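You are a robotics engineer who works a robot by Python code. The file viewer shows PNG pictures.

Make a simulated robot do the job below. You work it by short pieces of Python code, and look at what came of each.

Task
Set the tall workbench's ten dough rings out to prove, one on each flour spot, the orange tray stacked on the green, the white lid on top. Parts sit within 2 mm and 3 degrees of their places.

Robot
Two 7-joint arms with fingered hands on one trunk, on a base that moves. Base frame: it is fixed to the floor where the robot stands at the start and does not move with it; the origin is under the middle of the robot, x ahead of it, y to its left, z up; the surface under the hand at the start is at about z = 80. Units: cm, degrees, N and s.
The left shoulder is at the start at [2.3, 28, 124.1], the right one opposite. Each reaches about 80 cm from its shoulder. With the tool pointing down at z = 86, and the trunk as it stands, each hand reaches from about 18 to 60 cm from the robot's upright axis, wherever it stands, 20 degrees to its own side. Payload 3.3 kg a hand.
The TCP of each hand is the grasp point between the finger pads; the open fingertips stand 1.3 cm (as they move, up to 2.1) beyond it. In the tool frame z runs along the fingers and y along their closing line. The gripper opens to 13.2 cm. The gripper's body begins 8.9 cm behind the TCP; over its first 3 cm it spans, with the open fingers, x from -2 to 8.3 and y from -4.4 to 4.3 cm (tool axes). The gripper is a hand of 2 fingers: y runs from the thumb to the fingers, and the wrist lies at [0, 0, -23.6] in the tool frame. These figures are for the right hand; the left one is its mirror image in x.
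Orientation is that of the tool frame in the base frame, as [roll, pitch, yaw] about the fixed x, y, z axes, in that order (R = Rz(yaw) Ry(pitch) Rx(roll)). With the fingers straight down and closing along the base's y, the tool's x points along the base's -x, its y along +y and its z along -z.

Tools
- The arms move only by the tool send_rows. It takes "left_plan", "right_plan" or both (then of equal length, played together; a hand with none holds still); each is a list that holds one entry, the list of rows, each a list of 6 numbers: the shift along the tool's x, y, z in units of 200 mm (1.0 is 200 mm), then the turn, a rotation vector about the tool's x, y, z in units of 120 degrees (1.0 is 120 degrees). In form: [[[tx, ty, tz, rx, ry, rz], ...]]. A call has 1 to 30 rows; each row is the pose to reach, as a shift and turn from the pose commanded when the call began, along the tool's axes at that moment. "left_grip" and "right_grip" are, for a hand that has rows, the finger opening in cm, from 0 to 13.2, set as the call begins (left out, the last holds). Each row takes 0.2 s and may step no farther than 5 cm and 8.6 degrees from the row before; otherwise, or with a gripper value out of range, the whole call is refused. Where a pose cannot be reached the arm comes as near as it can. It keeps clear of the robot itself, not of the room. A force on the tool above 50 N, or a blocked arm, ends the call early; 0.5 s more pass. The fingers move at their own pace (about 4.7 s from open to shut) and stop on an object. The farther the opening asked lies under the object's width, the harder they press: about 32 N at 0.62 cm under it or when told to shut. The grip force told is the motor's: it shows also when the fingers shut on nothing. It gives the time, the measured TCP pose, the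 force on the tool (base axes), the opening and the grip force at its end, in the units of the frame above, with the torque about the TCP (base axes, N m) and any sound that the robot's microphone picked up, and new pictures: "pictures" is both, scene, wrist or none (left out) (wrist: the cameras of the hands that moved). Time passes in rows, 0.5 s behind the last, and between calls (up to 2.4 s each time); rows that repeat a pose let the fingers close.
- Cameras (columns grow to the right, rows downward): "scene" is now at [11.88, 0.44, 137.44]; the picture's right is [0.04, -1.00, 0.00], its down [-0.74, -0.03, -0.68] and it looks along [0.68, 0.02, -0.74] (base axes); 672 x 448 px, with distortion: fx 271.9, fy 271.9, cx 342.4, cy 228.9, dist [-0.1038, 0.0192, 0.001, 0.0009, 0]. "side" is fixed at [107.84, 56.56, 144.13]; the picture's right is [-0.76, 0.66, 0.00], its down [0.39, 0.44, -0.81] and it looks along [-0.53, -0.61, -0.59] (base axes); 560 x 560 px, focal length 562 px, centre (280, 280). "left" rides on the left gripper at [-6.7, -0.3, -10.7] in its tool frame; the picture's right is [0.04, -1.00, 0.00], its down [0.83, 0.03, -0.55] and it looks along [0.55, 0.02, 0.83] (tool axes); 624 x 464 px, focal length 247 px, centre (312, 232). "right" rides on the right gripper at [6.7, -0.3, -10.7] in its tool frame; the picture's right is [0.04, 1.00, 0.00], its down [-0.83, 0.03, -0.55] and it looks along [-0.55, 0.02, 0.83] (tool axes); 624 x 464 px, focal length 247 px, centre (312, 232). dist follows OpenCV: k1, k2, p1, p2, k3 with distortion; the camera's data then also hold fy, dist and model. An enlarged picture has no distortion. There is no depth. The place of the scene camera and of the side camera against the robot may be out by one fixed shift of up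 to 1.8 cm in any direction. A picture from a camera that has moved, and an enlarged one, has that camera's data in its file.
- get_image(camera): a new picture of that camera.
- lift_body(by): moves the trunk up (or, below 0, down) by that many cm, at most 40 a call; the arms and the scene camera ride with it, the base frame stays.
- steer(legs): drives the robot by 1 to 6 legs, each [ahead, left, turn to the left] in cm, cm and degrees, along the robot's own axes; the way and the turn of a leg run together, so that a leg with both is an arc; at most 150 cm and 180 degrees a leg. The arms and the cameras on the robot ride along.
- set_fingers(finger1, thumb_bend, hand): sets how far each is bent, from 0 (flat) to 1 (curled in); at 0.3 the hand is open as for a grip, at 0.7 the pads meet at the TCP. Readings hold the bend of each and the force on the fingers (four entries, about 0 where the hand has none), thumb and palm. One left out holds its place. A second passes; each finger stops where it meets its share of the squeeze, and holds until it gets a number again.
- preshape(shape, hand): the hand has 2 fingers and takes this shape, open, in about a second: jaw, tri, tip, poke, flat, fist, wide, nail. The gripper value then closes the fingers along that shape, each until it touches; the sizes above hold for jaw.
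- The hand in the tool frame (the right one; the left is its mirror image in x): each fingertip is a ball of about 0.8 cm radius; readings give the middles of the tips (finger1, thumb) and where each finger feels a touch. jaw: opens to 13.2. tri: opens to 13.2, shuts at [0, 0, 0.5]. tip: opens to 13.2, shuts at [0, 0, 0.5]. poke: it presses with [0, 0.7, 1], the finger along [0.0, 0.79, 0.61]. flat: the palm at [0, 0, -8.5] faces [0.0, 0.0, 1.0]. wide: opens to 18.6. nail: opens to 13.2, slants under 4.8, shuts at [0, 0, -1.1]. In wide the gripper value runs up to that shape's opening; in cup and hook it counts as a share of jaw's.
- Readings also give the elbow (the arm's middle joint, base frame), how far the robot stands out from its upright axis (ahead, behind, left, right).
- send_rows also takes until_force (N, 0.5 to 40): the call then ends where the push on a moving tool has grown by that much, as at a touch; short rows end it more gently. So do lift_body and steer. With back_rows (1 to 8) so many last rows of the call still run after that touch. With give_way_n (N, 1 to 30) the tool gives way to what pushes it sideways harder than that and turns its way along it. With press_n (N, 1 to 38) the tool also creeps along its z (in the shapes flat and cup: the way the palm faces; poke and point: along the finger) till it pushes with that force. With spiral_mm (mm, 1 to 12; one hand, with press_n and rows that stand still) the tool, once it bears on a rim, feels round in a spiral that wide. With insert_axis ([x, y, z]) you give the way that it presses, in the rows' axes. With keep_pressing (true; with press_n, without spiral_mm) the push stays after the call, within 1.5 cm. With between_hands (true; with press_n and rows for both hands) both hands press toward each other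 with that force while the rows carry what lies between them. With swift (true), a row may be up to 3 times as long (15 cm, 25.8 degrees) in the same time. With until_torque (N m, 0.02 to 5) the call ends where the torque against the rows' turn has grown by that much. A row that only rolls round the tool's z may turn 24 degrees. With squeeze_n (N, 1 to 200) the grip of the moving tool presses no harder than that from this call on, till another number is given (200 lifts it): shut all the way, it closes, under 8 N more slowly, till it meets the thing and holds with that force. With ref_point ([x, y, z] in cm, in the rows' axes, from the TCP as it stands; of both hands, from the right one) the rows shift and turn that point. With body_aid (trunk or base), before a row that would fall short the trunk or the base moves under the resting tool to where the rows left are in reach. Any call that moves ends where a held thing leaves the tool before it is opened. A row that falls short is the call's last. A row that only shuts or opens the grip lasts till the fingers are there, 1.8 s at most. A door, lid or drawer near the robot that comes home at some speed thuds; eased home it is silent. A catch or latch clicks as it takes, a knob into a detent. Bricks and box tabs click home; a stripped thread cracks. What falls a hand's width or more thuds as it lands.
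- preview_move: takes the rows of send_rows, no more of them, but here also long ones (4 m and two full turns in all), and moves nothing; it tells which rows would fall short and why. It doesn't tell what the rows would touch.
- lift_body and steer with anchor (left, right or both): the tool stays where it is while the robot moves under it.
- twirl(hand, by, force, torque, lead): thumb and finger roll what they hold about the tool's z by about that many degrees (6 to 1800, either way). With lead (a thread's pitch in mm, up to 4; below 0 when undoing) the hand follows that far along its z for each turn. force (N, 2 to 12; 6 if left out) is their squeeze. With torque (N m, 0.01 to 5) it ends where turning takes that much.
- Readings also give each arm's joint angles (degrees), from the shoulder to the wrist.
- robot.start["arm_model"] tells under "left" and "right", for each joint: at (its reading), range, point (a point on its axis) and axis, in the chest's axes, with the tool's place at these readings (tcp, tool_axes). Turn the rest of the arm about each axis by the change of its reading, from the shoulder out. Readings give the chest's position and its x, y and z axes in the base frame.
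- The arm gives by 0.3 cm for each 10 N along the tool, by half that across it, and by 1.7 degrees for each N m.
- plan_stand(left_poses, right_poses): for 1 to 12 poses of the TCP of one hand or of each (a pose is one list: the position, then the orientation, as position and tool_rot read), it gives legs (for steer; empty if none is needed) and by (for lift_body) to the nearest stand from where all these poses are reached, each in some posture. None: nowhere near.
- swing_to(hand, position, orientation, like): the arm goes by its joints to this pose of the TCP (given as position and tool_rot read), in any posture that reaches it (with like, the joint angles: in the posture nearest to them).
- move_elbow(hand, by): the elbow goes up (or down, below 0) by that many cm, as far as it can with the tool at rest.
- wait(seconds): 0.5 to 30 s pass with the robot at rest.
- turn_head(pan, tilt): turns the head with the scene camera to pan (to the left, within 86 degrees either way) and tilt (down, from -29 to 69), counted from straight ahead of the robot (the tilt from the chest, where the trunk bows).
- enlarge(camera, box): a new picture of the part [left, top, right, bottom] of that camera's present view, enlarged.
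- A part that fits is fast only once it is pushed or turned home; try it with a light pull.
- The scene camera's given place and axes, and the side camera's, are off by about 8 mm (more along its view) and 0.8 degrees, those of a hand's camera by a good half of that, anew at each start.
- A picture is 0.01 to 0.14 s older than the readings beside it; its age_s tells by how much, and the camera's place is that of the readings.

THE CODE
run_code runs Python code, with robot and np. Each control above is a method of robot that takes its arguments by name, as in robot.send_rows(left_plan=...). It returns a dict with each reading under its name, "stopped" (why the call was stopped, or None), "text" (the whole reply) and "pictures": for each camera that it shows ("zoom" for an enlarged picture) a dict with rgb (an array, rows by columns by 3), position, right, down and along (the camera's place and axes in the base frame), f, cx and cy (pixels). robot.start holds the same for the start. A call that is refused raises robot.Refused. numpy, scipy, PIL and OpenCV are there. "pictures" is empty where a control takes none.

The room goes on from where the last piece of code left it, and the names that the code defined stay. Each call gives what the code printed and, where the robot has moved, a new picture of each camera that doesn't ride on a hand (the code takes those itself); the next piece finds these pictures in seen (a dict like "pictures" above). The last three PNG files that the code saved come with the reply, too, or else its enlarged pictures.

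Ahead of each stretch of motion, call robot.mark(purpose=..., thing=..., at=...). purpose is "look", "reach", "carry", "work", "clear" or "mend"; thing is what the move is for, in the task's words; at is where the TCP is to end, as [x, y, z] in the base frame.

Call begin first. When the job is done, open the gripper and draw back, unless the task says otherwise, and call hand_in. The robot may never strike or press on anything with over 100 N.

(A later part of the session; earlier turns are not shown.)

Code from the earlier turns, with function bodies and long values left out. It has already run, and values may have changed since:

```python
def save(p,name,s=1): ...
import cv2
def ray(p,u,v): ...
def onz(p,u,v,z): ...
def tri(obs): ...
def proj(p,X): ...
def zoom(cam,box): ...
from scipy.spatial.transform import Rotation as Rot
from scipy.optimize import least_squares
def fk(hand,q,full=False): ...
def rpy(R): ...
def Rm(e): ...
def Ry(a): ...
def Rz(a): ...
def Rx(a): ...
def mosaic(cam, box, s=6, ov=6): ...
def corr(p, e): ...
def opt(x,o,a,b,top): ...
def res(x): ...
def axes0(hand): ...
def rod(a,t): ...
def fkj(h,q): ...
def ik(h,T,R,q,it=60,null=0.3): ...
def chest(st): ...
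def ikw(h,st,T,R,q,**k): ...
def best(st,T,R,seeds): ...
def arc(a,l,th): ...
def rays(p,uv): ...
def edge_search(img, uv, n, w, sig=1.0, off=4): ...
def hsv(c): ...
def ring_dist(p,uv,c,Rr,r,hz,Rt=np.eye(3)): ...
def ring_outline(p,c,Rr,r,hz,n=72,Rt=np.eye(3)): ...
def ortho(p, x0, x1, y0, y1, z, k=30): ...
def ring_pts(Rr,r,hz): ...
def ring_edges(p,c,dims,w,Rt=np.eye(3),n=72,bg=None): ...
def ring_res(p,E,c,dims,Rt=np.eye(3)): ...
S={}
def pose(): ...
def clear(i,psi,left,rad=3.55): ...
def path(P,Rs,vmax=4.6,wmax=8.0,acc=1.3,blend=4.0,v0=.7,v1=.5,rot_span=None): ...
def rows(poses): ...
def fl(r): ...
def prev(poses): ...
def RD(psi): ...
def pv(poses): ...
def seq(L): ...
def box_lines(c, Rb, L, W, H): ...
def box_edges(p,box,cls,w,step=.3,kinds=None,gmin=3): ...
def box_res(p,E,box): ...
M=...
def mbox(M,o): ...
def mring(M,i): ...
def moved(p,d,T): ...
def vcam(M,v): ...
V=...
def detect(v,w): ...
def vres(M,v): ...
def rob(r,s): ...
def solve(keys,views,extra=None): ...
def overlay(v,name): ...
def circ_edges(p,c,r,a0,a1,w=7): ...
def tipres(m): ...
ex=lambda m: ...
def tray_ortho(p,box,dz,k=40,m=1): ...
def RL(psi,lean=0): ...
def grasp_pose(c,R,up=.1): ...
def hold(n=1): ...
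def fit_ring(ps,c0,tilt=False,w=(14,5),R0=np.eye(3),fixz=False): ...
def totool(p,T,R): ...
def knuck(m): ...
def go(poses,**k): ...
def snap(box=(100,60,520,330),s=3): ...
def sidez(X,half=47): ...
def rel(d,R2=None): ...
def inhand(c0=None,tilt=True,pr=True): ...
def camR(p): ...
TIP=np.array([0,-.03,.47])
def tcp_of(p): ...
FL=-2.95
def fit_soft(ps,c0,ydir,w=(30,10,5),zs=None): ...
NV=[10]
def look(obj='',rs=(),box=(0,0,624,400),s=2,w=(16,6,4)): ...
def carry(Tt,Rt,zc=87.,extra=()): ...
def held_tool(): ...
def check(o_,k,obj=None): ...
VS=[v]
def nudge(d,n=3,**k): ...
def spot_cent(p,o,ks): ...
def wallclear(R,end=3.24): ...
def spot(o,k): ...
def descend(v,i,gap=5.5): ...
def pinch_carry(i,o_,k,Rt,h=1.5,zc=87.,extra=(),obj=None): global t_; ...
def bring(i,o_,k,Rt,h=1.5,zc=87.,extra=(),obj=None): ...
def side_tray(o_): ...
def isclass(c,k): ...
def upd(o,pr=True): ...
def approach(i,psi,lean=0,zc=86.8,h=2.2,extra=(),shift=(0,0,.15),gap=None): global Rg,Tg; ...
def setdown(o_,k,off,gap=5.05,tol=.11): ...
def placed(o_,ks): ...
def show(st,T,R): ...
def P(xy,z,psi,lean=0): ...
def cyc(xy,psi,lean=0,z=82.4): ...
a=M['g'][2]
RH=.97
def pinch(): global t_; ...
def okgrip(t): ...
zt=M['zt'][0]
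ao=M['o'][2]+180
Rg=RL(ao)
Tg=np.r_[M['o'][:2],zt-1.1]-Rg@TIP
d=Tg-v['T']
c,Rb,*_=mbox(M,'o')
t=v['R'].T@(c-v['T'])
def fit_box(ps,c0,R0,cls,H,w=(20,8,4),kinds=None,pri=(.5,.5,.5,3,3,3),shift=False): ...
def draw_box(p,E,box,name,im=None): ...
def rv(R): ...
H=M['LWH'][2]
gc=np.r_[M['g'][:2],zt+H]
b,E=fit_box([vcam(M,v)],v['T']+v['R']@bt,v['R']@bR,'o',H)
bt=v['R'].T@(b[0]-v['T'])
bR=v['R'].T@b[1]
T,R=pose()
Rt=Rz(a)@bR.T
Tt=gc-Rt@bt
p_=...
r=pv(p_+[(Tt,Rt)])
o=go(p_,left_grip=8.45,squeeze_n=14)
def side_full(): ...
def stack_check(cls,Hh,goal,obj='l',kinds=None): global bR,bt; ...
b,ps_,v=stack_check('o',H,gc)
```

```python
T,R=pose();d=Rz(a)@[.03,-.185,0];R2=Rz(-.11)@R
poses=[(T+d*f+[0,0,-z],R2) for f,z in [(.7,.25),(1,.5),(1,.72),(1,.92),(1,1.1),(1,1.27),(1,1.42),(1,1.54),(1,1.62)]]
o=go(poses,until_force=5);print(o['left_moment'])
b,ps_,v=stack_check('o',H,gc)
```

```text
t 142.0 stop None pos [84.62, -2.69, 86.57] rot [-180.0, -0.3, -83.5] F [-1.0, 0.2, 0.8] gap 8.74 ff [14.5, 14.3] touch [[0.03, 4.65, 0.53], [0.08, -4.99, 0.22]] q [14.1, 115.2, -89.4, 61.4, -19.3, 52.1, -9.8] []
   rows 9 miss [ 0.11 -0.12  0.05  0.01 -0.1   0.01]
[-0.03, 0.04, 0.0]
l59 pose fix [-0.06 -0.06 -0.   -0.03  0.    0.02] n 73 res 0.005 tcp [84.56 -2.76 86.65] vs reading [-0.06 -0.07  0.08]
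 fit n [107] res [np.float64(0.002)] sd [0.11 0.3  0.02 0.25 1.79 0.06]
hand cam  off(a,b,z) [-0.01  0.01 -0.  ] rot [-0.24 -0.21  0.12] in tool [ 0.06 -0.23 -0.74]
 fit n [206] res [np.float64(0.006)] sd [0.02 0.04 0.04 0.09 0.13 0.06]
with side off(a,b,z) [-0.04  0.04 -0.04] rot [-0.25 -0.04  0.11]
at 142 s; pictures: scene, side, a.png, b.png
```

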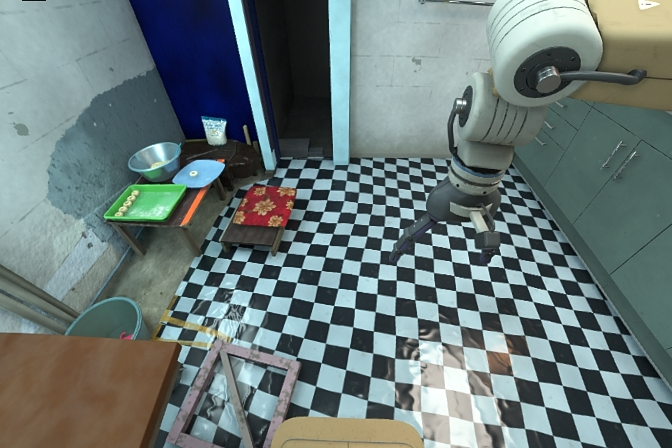

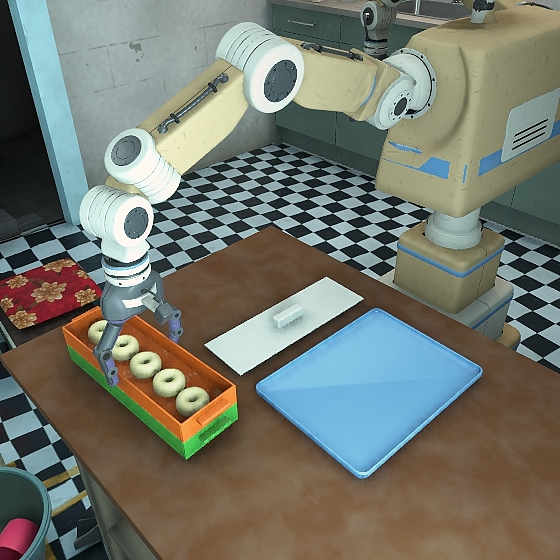

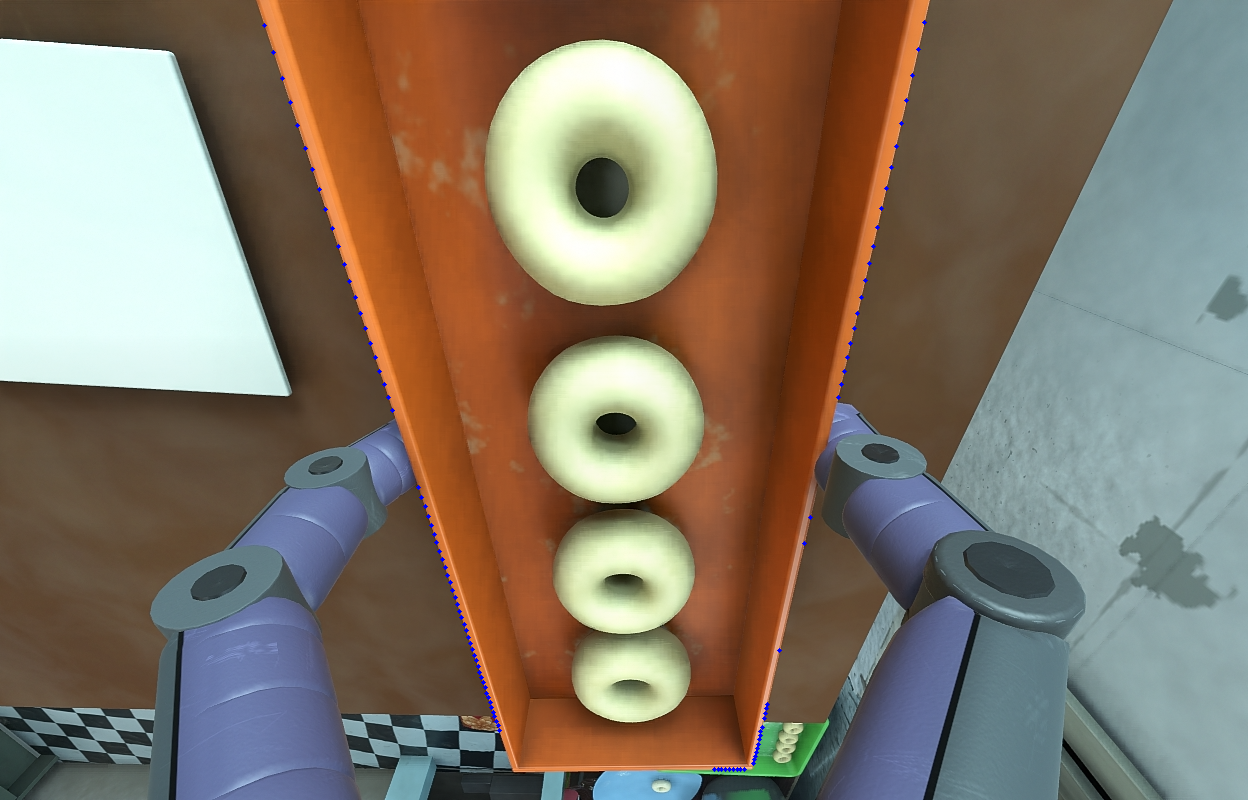

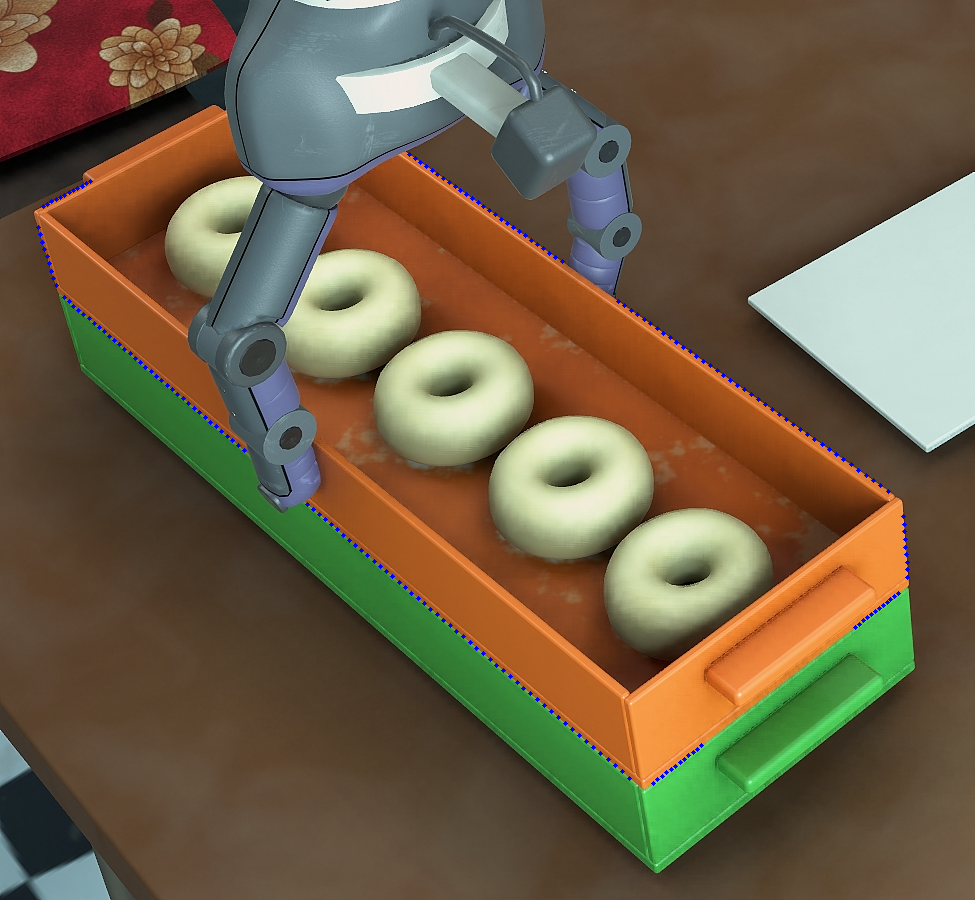

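```python
cl,Rl,*_=mbox(M,'l');v54=[u for u in VS if u['id']=='l54'][0]
pS_,pC_,p54=[totool(vcam(M,u),cl,Rl) for u in (V[0],V[1],v54)]
print('handle top',tri([(pS_,910,331),(pC_,790,488),(p54,1136,305)]),onz(pC_,770,490,1.9),onz(pC_,810,490,1.9),onz(pC_,790,438,2),onz(pC_,790,562,0.1),onz(p54,1060,280,0.1))
T,R=pose();al=M['l'][2]+180;Rg=RL(al);Tg=cl+[0,0,1.25]-Rg@TIP
p1=path([T,[T[0],T[1],90.4],[T[0]-1.5,T[1],90.6]],[R,R],blend=[(1,1.5)],v0=.6,v1=1.2,acc=1.1)
p2=lambda T,R:path([T,[70,-1,90.2],[Tg[0],Tg[1],87],Tg+[0,0,2.4]],[R,Rg],blend=[(5,5),(3,1)],v0=1.2,v1=.3,acc=1.1)
r=pv(p1+p2(*p1[-1])+[(Tg,Rg),P(M['l'],86,al),P([66,-1],91,150),P(M['g'],91,a),P(M['g'],89,a)]);print(r);assert r.startswith('every')
robot.mark(purpose='clear',thing='orange tray',at=p1[-1][0].round(1).tolist())
go(hold(1),left_grip=10.8);assert max(S['left_finger forces'])<.4
T,R=pose();go(path([T,[T[0],T[1],90.4],[T[0]-1.5,T[1],90.6]],[R,R],blend=[(1,1.5)],v0=.6,v1=1.2,acc=1.1))
vo=look('l')
robot.mark(purpose='reach',thing='white lid',at=Tg.round(1).tolist());go(p2(*pose()),left_grip=3.2)
v=look('l');overlay(v,'a.png')
ps_=side_full();b,E=fit_box([ps_,vcam(M,vo)],gc,Rz(a),'o',H,w=(8,4,3),pri=(.2,.2,.03,.05,.05,.3));print('orange off',Rz(a).T@(b[0]-gc),rv(Rz(a).T@b[1]));draw_box(ps_,E[0],b,'b.png');ob=b
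for k in range(5):
    s_=b[0]+b[1]@[5.47*(k-2)+.03,0,FL+RH];x,n,e=fit_ring([ps_],s_,fixz=True);print(k,(b[1].T@(x[:3]-s_))[:2],n,e)
```

```text
handle top (array([-0.36, -0.04,  1.99]), [0.35, 0.11, 0.39]) [-0.28  0.92  1.9 ] [-0.27 -0.88  1.9 ] [ 2.77 -0.02  2.  ] [-2.95  0.02  0.1 ] [-1.01 -0.71  0.1 ]
every row is in reach
t 143.3 stop None pos [84.54, -2.68, 86.37] rot [-180.0, -0.3, -83.5] F [-0.2, -0.1, 0.1] gap 10.82 ff [0.0, 0.0] touch None q [14.2, 115.0, -89.5, 61.3, -19.3, 51.9, -9.8] []
   rows 1 miss [-0.08  0.01 -0.2   0.    0.    0.  ]
t 144.4 stop None pos [83.01, -2.73, 90.7] rot [-179.9, -0.3, -83.4] F [-1.1, -0.4, -0.5] gap 10.77 ff [0.0, 0.0] touch None q [13.2, 123.2, -87.3, 69.1, -21.0, 52.3, -10.0] []
   rows 4 miss [-0.03 -0.05  0.1   0.01 -0.1   0.1 ]
l60 pose fix [-0.02  0.01 -0.02  0.01 -0.02 -0.04] n 110 res 0.002 tcp [83.01 -2.84 90.66] vs reading [ 0.   -0.11 -0.04]
t 149.2 stop None pos [58.45, -0.32, 85.1] rot [179.9, 0.4, 1.1] F [0.6, -0.7, -0.1] gap 3.35 ff [0.1, 0.0] touch None q [-37.2, 134.1, -102.8, 137.3, 48.4, 4.4, 81.1] []
   rows 13 miss [ 0.03  0.27  0.11 -0.11  0.4  -0.1 ]
l61 pose fix [ 0.01  0.04  0.    0.01 -0.   -0.04] n 157 res 0.002 tcp [58.46 -0.57 85.11] vs reading [ 0.01 -0.25  0.01]
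 fit n [244, 153] res [np.float64(0.008), np.float64(0.012)] sd [0.   0.02 0.01 0.04 0.05 0.03]
orange off [-0.03  0.02 -0.03] [-0.01 -0.03  0.09]
0 [-0.03 -0.08] [61] 0.008
1 [0.   0.02] [55] 0.01
2 [0.12 0.03] [58] 0.011
3 [0.16 0.07] [61] 0.014
4 [ 0.05 -0.07] [47] 0.007
at 149 s; pictures: scene, side, a.png, b.png
```

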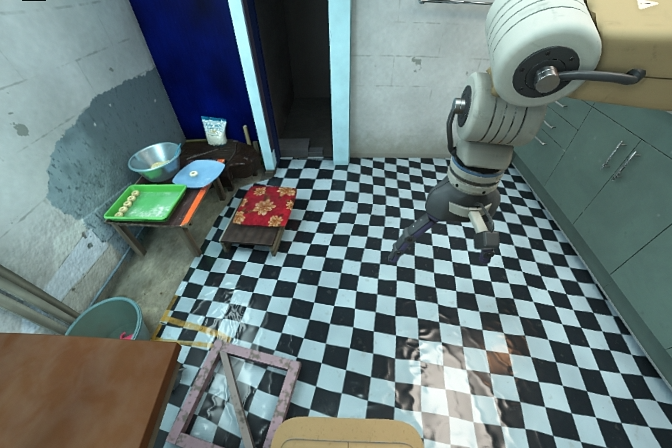

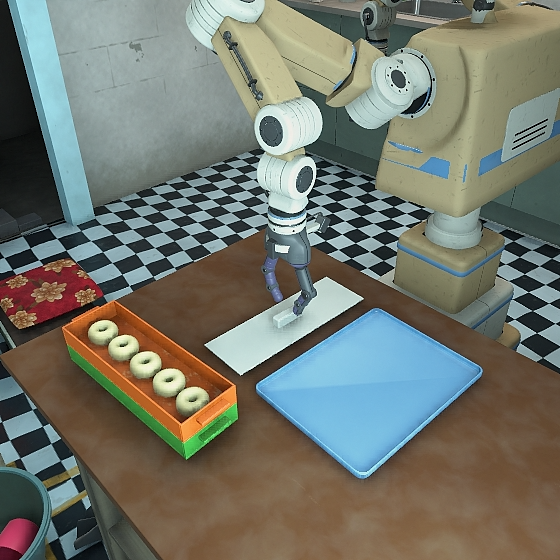

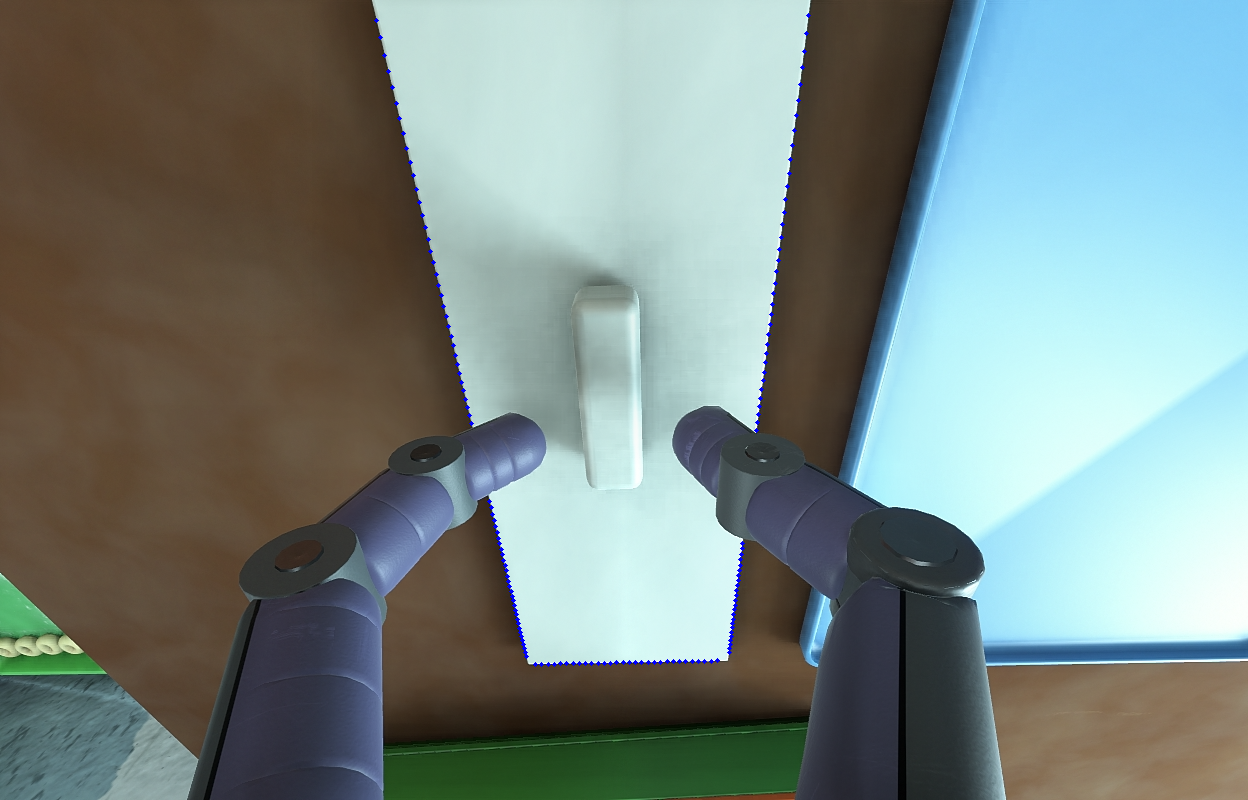

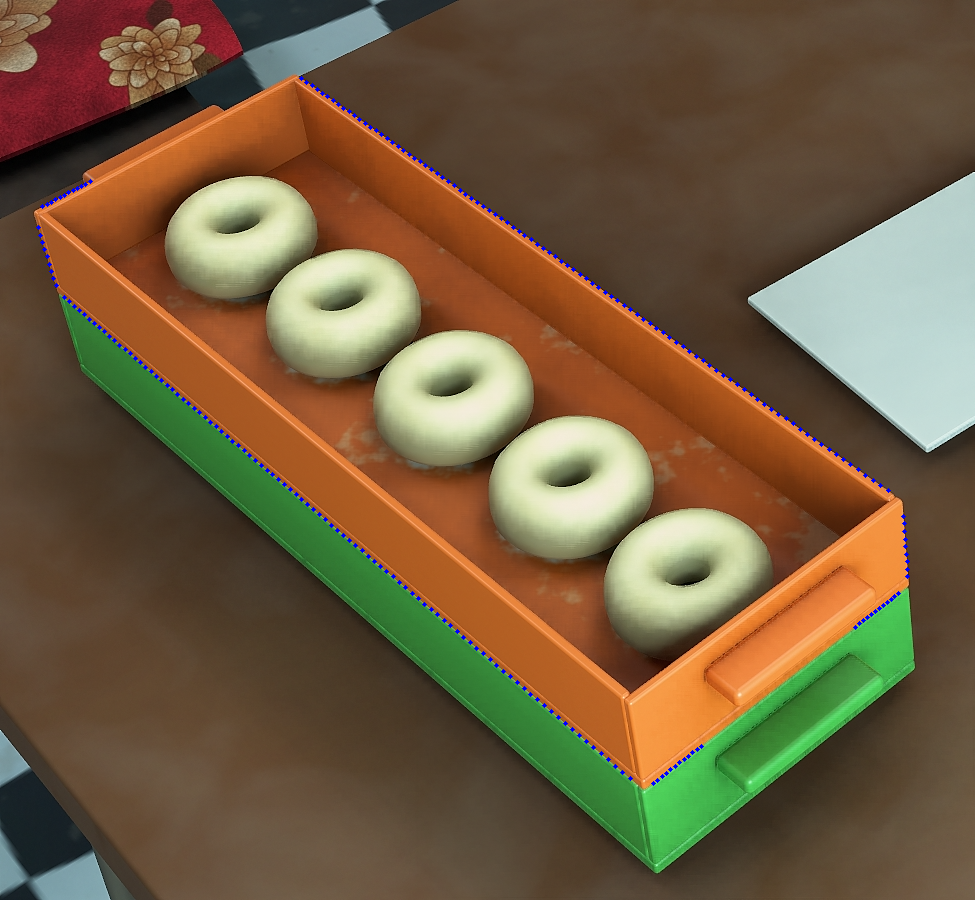

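```python
co,Rbo,*_=mbox(M,'o')
pA=totool(vcam(M,v54),co,Rz(ao))
bb,E_=fit_box([vcam(M,vo)],ob[0],ob[1],'o',H,w=(8,4,3),pri=(.1,.1,.1,.1,.1,.3));print(bb[0]-ob[0]);draw_box(vcam(M,vo),E_[0],bb,'a.png')
pB=totool(vcam(M,vo),bb[0],bb[1]);pS2=totool(ps_,ob[0],ob[1])
for k in range(5):
    s_=np.array([5.47*(k-2),0,FL+RH]);out=[]
    for nm,pp,fz in [('A',[pA],False),('Az',[pA],True),('Bz',[pB],True),('Sz',[pS2],True),('all',[pA,pB,pS2],False)]:
        x,n,e=fit_ring(pp,s_,fixz=fz);out.append(f'{nm} {x[:3]-s_}')
    print(k,*out)
for u in [V[2],V[3]]+[w for w in VS if w['id'] in('l11','l15','l19','l25')]:
    print(u['id'],spot_cent(vcam(M,u),'o',range(5)).ravel())
```

```text
fit n [153] res [np.float64(0.003)] sd [0.01 0.07 0.02 0.08 0.1  0.05]
[ 0.01 -0.01 -0.02]
0 A [ 0.01 -0.05  0.01] Az [ 0.01 -0.05  0.  ] Bz [ 0.02 -0.06  0.  ] Sz [-0.   -0.08  0.  ] all [-0.03 -0.06 -0.03]
1 A [ 0.02  0.03 -0.01] Az [ 0.03  0.03 -0.  ] Bz [ 0.05  0.04 -0.  ] Sz [ 0.03  0.02 -0.  ] all [ 0.02  0.03 -0.02]
2 A [ 0.12  0.04 -0.02] Az [ 0.13  0.04 -0.  ] Bz [0.16 0.06 0.  ] Sz [ 0.15  0.03 -0.  ] all [ 0.13  0.05 -0.02]
3 A [ 0.15  0.09 -0.05] Az [ 0.15  0.09 -0.  ] Bz [ 0.18  0.1  -0.  ] Sz [ 0.2   0.07 -0.  ] all [ 0.16  0.09 -0.04]
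4 A [ 0.1  -0.06 -0.56] Az [ 0.03 -0.07 -0.  ] Bz [ 0.05 -0.05 -0.  ] Sz [ 0.08 -0.08 -0.  ] all [ 0.05 -0.05 -0.04]
r0 [-0.04  0.01  1.96 -0.07 -0.02  1.96 -0.02  0.03  1.97 -0.08 -0.02  1.97 -0.1   0.02  1.97]
l1 [-0.11  0.13  2.05 -0.05 -0.07  1.95  0.    0.    1.95  0.33 -0.17  2.18 -0.    0.    2.75]
l11 [ 0.26 -0.46  1.61 -0.05  0.43  2.28  0.3   0.37  2.37 -0.41 -0.28  2.31 -0.09  0.04  1.95]
l15 [-0.5  -0.65  2.17  0.04 -0.1   1.93  0.05  0.19  2.09 -0.06  0.11  2.62 -0.43 -0.24  2.36]
l19 [-0.4   0.48  2.17 -0.06 -0.03  1.93  0.38 -0.3   2.35 -0.    0.    2.75 -0.    0.    2.75]
l25 [-0.62  0.23  2.2   0.25  0.38  2.37 -0.31 -0.33  2.34  0.08 -0.38  2.38  0.62  0.03  2.26]
at 149 s; pictures: a.png
```

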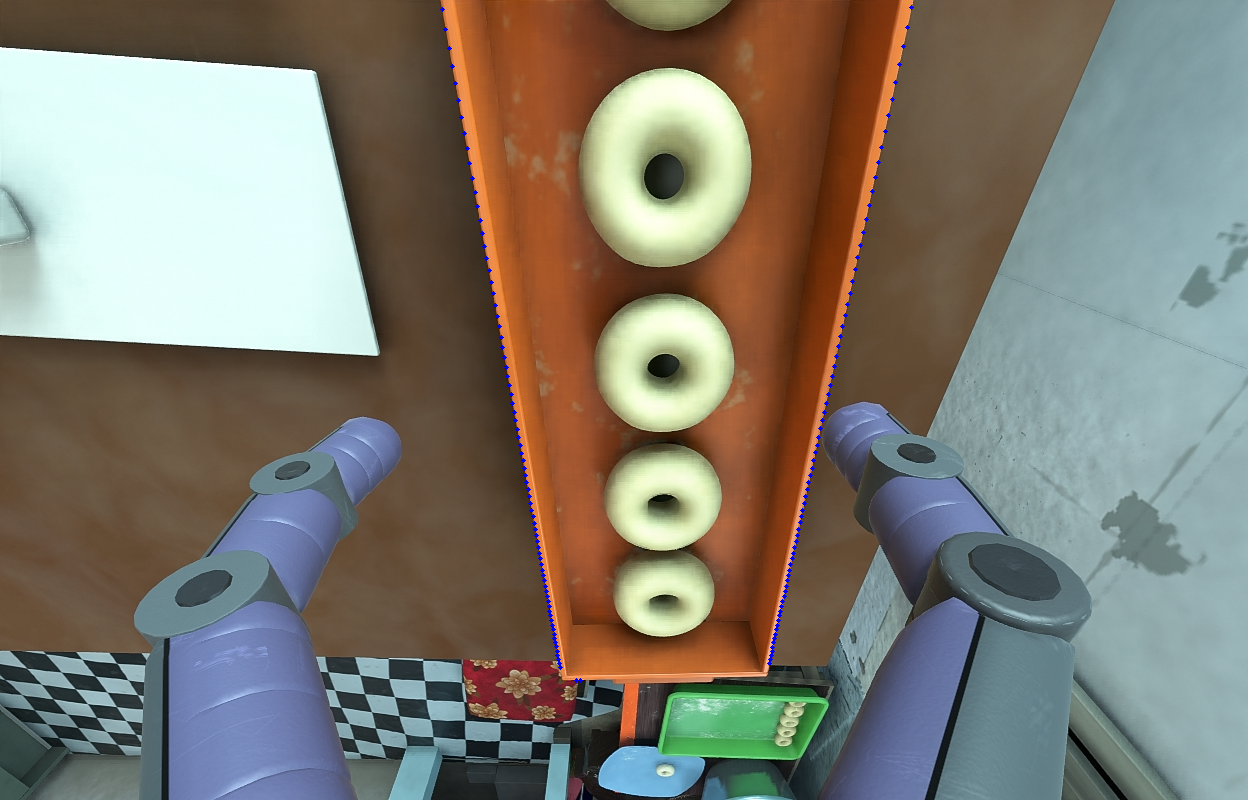

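```python
M['o_old']=M['o'].copy();M['o']=np.r_[ob[0][:2],a+.09];ZO=ob[0][2]-zt
def mbox(M,o):
    L,W,H=M['LWH']
    return (np.r_[M[o][:2],M['zt'][0]+{'l':M['dl'][0],'o':ZO,'g':0}[o]],Rz(M[o][2]),L,W,.25 if o=='l' else H)
def spot(o,k):
    c,Rb,*_=mbox(M,o);return c+Rb@[5.48*(k-2)+(.02 if o=='o' else 0),0,FL+RH]
TgL,RgL=Tg.copy(),Rg.copy()
T,R=pose();Rg=RL(a+135);Tg=grasp_pose(spot('o',3),Rg,.2)
p_=path([T,[T[0]+1,T[1],87],[70,0,90.3],[Tg[0],Tg[1],90.3],Tg+[0,0.1,2.3]],[R,Rg],blend=[(1,2),(5,5),(3,1.5)],rot_span=(1,3),v0=.6,v1=.3,acc=1.1)
r=pv(p_+[(Tg,Rg),P(Tg,90.3,a+135),P([70,0],90.3,200),P(TgL,87,al),(TgL,RgL)]);print(r);assert r.startswith('every')
robot.mark(purpose='mend',thing='dough ring',at=Tg.round(1).tolist());go(p_,left_grip=5.3)
v=look('o');overlay(v,'a.png');print(Tg-v['T'],S['left_fingertips'])
```

```text
every row is in reach
t 151.8 stop None pos [84.26, 2.56, 88.44] rot [-179.8, 0.1, 51.6] F [0.5, -0.2, -0.1] gap 5.41 ff [0.0, 0.1] touch None q [8.1, 115.5, -113.9, 59.0, 27.9, 54.2, 153.2] []
   rows 11 miss [ 0.07 -0.18  0.09  0.05  0.22  0.13]
l62 pose fix [ 0.03 -0.03 -0.09  0.02  0.01 -0.02] n 116 res 0.004 tcp [84.26  2.52 88.46] vs reading [ 0.   -0.04  0.02]
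[-0.07  0.13 -2.41] [[0.02, 3.5, 0.52], [-0.06, -3.52, 0.5]]
at 152 s; pictures: scene, side, a.png
```

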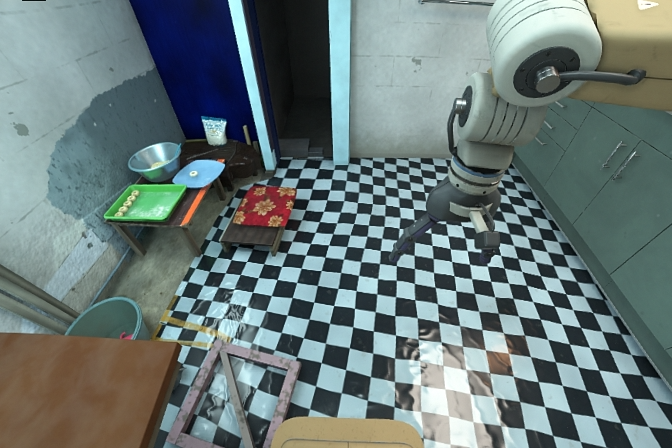

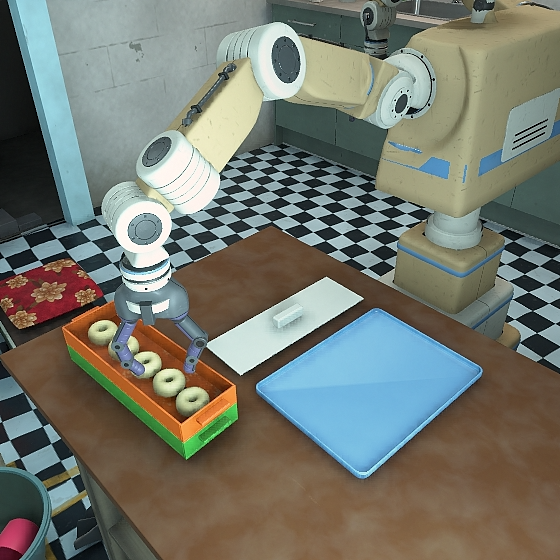

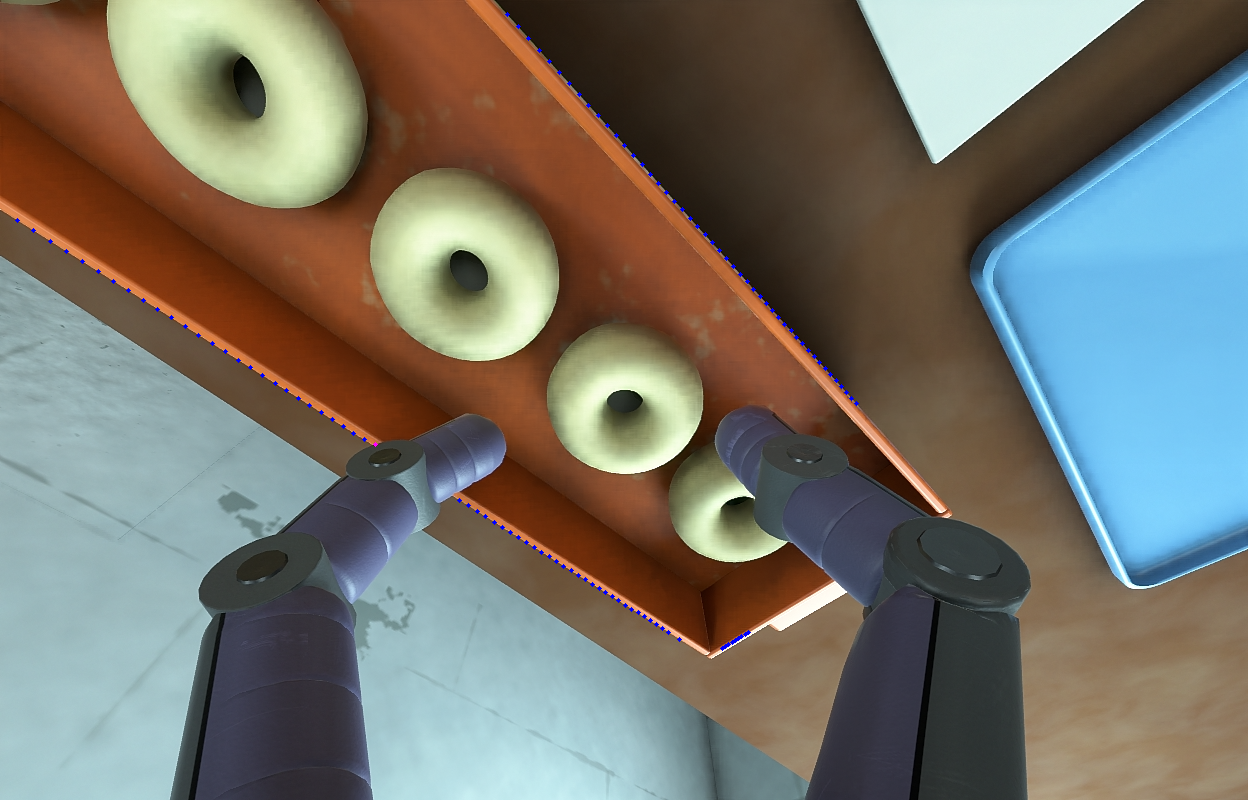

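```python
for k in (1,2,3):
    x,n,e=fit_ring([vcam(M,v),ps_],spot('o',k));print(k,Rz(a).T@(x[:3]-spot('o',k)),n,e)
nudge((Tg-v['T'])*[.85,.85,1],4)
t_=np.array([0,-.2,.65]);v,off=check('o',3);print('hand off',v['R'].T@(v['T']-Tg))
```

```text
1 [ 0.1  -0.02  0.05] [25, 55] 0.019
2 [ 0.26  0.05 -0.01] [66, 54] 0.02
3 [0.23 0.07 0.05] [61, 60] 0.032
t 153.0 stop None pos [84.28, 2.84, 85.87] rot [-179.8, 0.1, 51.5] F [0.1, -0.2, 1.1] gap 5.41 ff [0.1, 0.1] touch None q [9.2, 112.5, -114.7, 58.6, 26.6, 51.7, 152.2] []
   rows 4 miss [ 0.08  0.17 -0.16 -0.   -0.   -0.1 ]
l63 pose fix [ 0.07 -0.02 -0.01  0.01 -0.   -0.01] n 108 res 0.003 tcp [84.25  2.67 85.95] vs reading [-0.03 -0.17  0.08]
ring [84.03  2.9  85.42 -0.58  0.36 -0.02 -0.  ] [56, 48] 0.02 in tool [ 0.04 -0.31  0.53] 
 OFF [-0.13  0.24  0.04]
hand off [0.06 0.04 0.1 ]
at 153 s; pictures: scene, side, a.png, b.png
```

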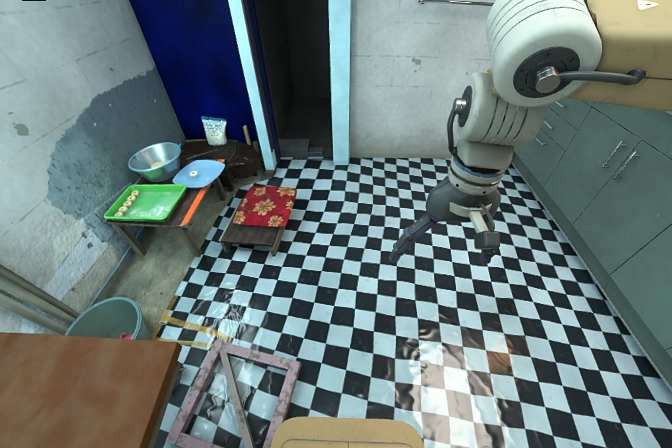

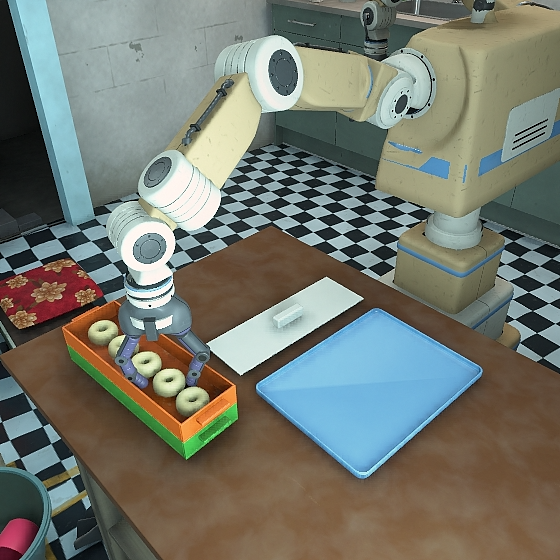

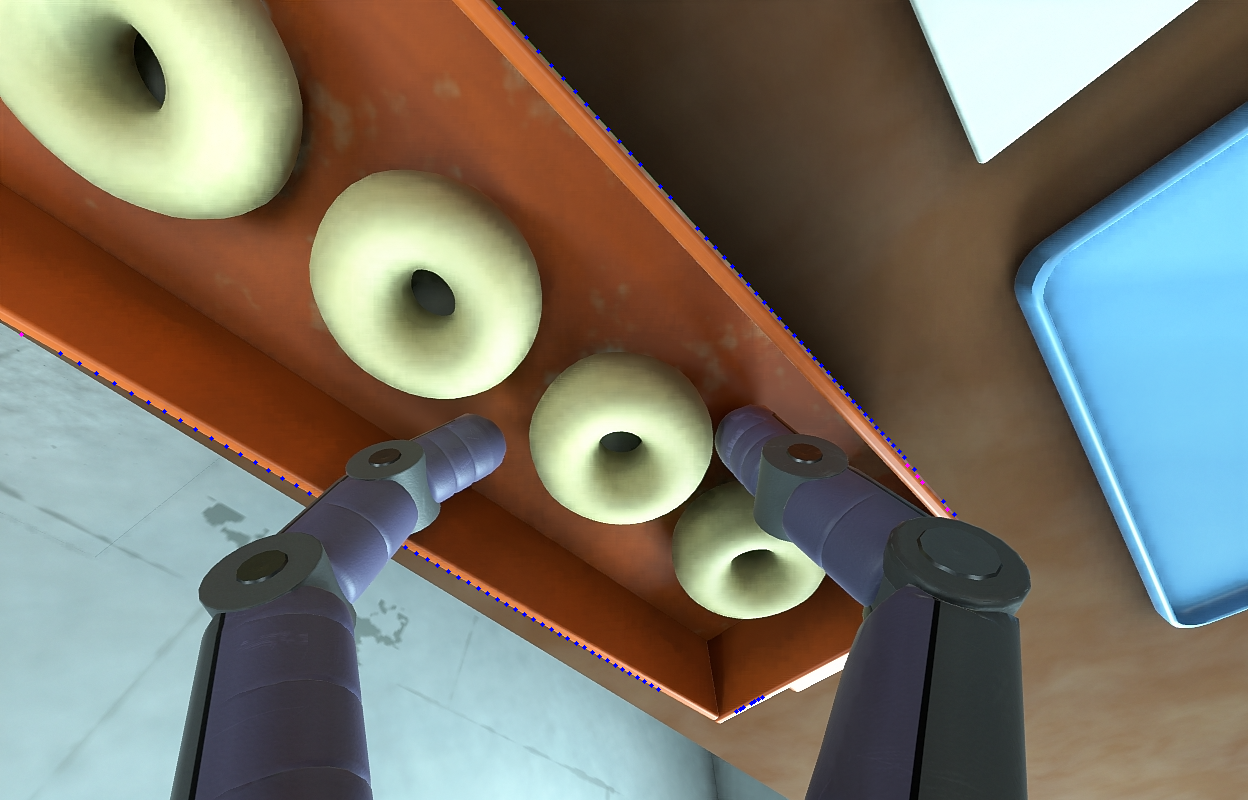

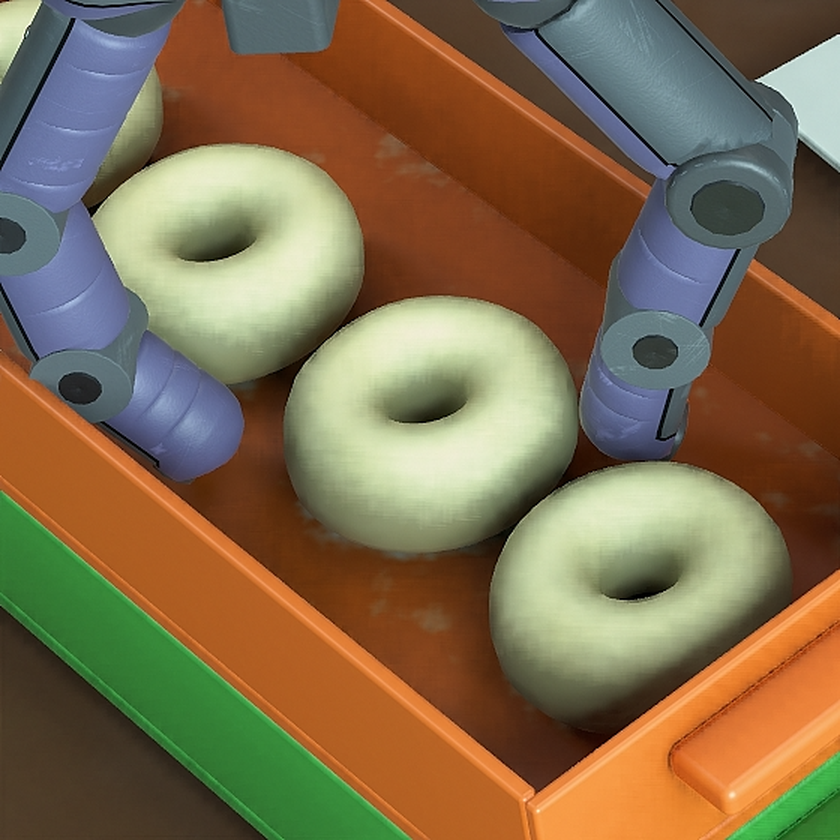

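```python
def look2():
    p=mosaic('left',(0,0,624,400),2);p['tcp']=tcp_of(p);NV[0]+=1;i='l%d'%NV[0]
    v=dict(id=i,p=p,cam='Lh',obj='ol',rings=[]);M['n'+i]=np.zeros(6)
    for w_ in (16,6,4):
        detect(v,w_);Ls=box_lines(*mbox(M,'o'));v['E']['o']=[e for e in v['E']['o'] if Ls[e[0]][4]=='long'];solve(['n'+i],[v])
    d=M['n'+i];T,R=p['tcp'];v['T']=T+d[:3];v['R']=Rot.from_rotvec(np.radians(d[3:])).as_matrix()@R;print(d,[len(e[1]) for e in v['E']['l']]);return v
def check2():
    v=look2();sz=sidez(spot('o',3));Ra=Rz(a)
    for k in (2,3,4):
        print(k,*[f'{nm} {Ra.T@(fit_ring(pp,spot("o",k),fixz=True)[0][:3]-spot("o",k))}' for nm,pp in (('hand',[vcam(M,v)]),('side',[sz]))])
    x,n,e=fit_soft([vcam(M,v),sz],spot('o',3),v['R'][:,1],w=(14,6,4));print('soft',Ra.T@(x[:3]-spot('o',3)),x[3:],e,'hand off',v['R'].T@(v['T']-Tg));overlay(v,'a.png');save(sz,'b.png',1.5);return v,x[:3]-spot('o',3)
v,off=check2()
go(hold(1),left_grip=4.2,squeeze_n=1.5)
v,off=check2()
```

```text
[ 0.08 -0.14 -0.01  0.01 -0.04  0.05] [14, 13]
2 hand [ 0.17  0.05 -0.  ] side [0.14 0.02 0.  ]
3 hand [ 0.16  0.11 -0.  ] side [0.16 0.07 0.  ]
4 hand [ 0.02 -0.03  0.  ] side [ 0.04 -0.07  0.  ]
soft [ 0.16  0.1  -0.02] [ 0.46  0.42  0.   -0.  ] 0.011 hand off [-0.03  0.12  0.1 ]
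t 154.1 stop None pos [84.29, 2.84, 85.89] rot [-179.8, 0.0, 51.5] F [-0.1, 0.4, -0.3] gap 4.31 ff [1.0, 1.1] touch [[-0.08, 2.31, 0.53], [0.23, -2.31, 0.56]] q [9.1, 112.6, -114.7, 58.6, 26.6, 51.7, 152.2] []
   rows 1 miss [ 0.01  0.    0.02  0.08 -0.06  0.  ]
[ 0.08 -0.14 -0.02  0.01 -0.03  0.05] [14, 13]
2 hand [ 0.17  0.05 -0.  ] side [0.14 0.02 0.  ]
3 hand [-0.05 -0.09 -0.  ] side [-0.05 -0.14 -0.  ]
4 hand [ 0.01 -0.02  0.  ] side [ 0.04 -0.07  0.  ]
soft [-0.05 -0.12 -0.02] [-0.62  0.34 -0.01 -0.  ] 0.014 hand off [-0.02  0.12  0.08]
at 154 s; pictures: scene, side, a.png, b.png
```

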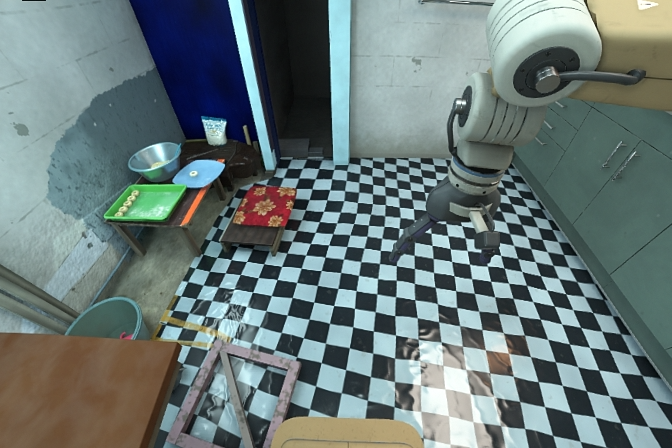

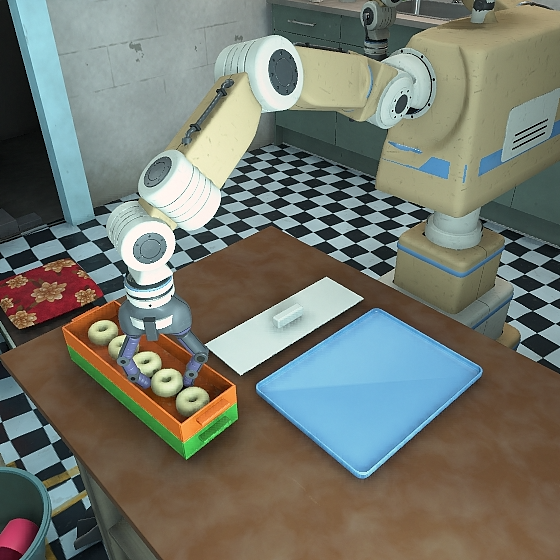

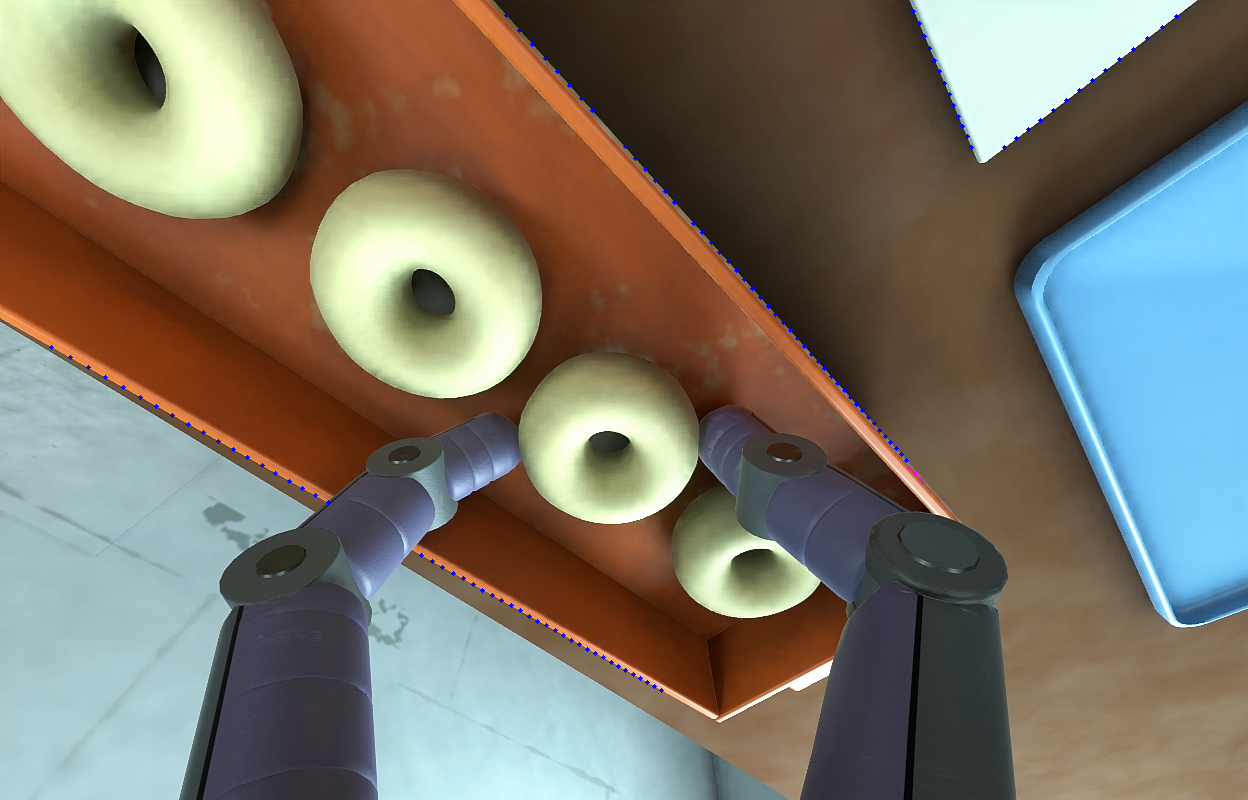

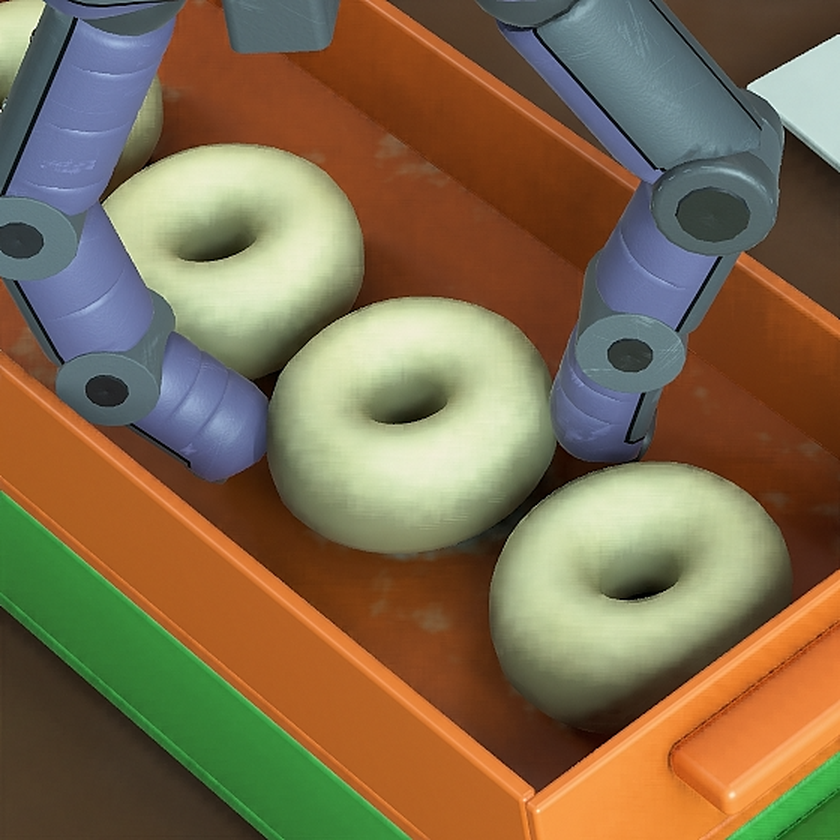

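```python
nudge(-off*[.75,.75,0],2)
v,off=check2()
if np.linalg.norm(off[:2])<.09:
    go(hold(1),left_grip=5.2);v,off=check2()
```

```text
t 154.7 stop None pos [84.12, 2.64, 85.99] rot [-179.8, 0.0, 51.5] F [0.7, 0.7, 0.6] gap 4.34 ff [1.3, 1.3] touch [[-0.18, 2.32, 0.48], [0.24, -2.29, 0.55]] q [8.8, 112.8, -114.5, 59.1, 26.6, 51.4, 152.2] []
   rows 2 miss [-0.07 -0.23  0.1   0.    0.    0.  ]
[ 0.06 -0.07 -0.14  0.04  0.07  0.  ] [15, 13]
2 hand [ 0.15  0.04 -0.  ] side [0.14 0.02 0.  ]
3 hand [-0.    0.01 -0.  ] side [-0.07 -0.   -0.  ]
4 hand [ 0.   -0.04  0.  ] side [ 0.04 -0.07  0.  ]
soft [-0.03 -0.01  0.02] [ 0.62  0.44 -0.02  0.  ] 0.014 hand off [-0.08  0.04  0.06]
t 155.7 stop None pos [84.14, 2.63, 86.0] rot [-179.8, 0.0, 51.5] F [-0.7, 0.0, 0.6] gap 5.09 ff [0.0, 0.0] touch None q [8.8, 112.8, -114.5, 59.1, 26.6, 51.5, 152.2] []
   rows 1 miss [ 0.02 -0.01  0.01  0.    0.    0.  ]
[ 0.05 -0.07 -0.14  0.05  0.07  0.03] [15, 13]
2 hand [ 0.16  0.04 -0.  ] side [ 0.14  0.02 -0.  ]
3 hand [-0.04 -0.01 -0.  ] side [-0.03 -0.05 -0.  ]
4 hand [ 0.01 -0.04  0.  ] side [ 0.04 -0.07  0.  ]
soft [-0.04 -0.03 -0.02] [-0.2   0.45 -0.    0.  ] 0.009 hand off [-0.07  0.05  0.04]
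at 156 s; pictures: scene, side, a.png, b.png
```

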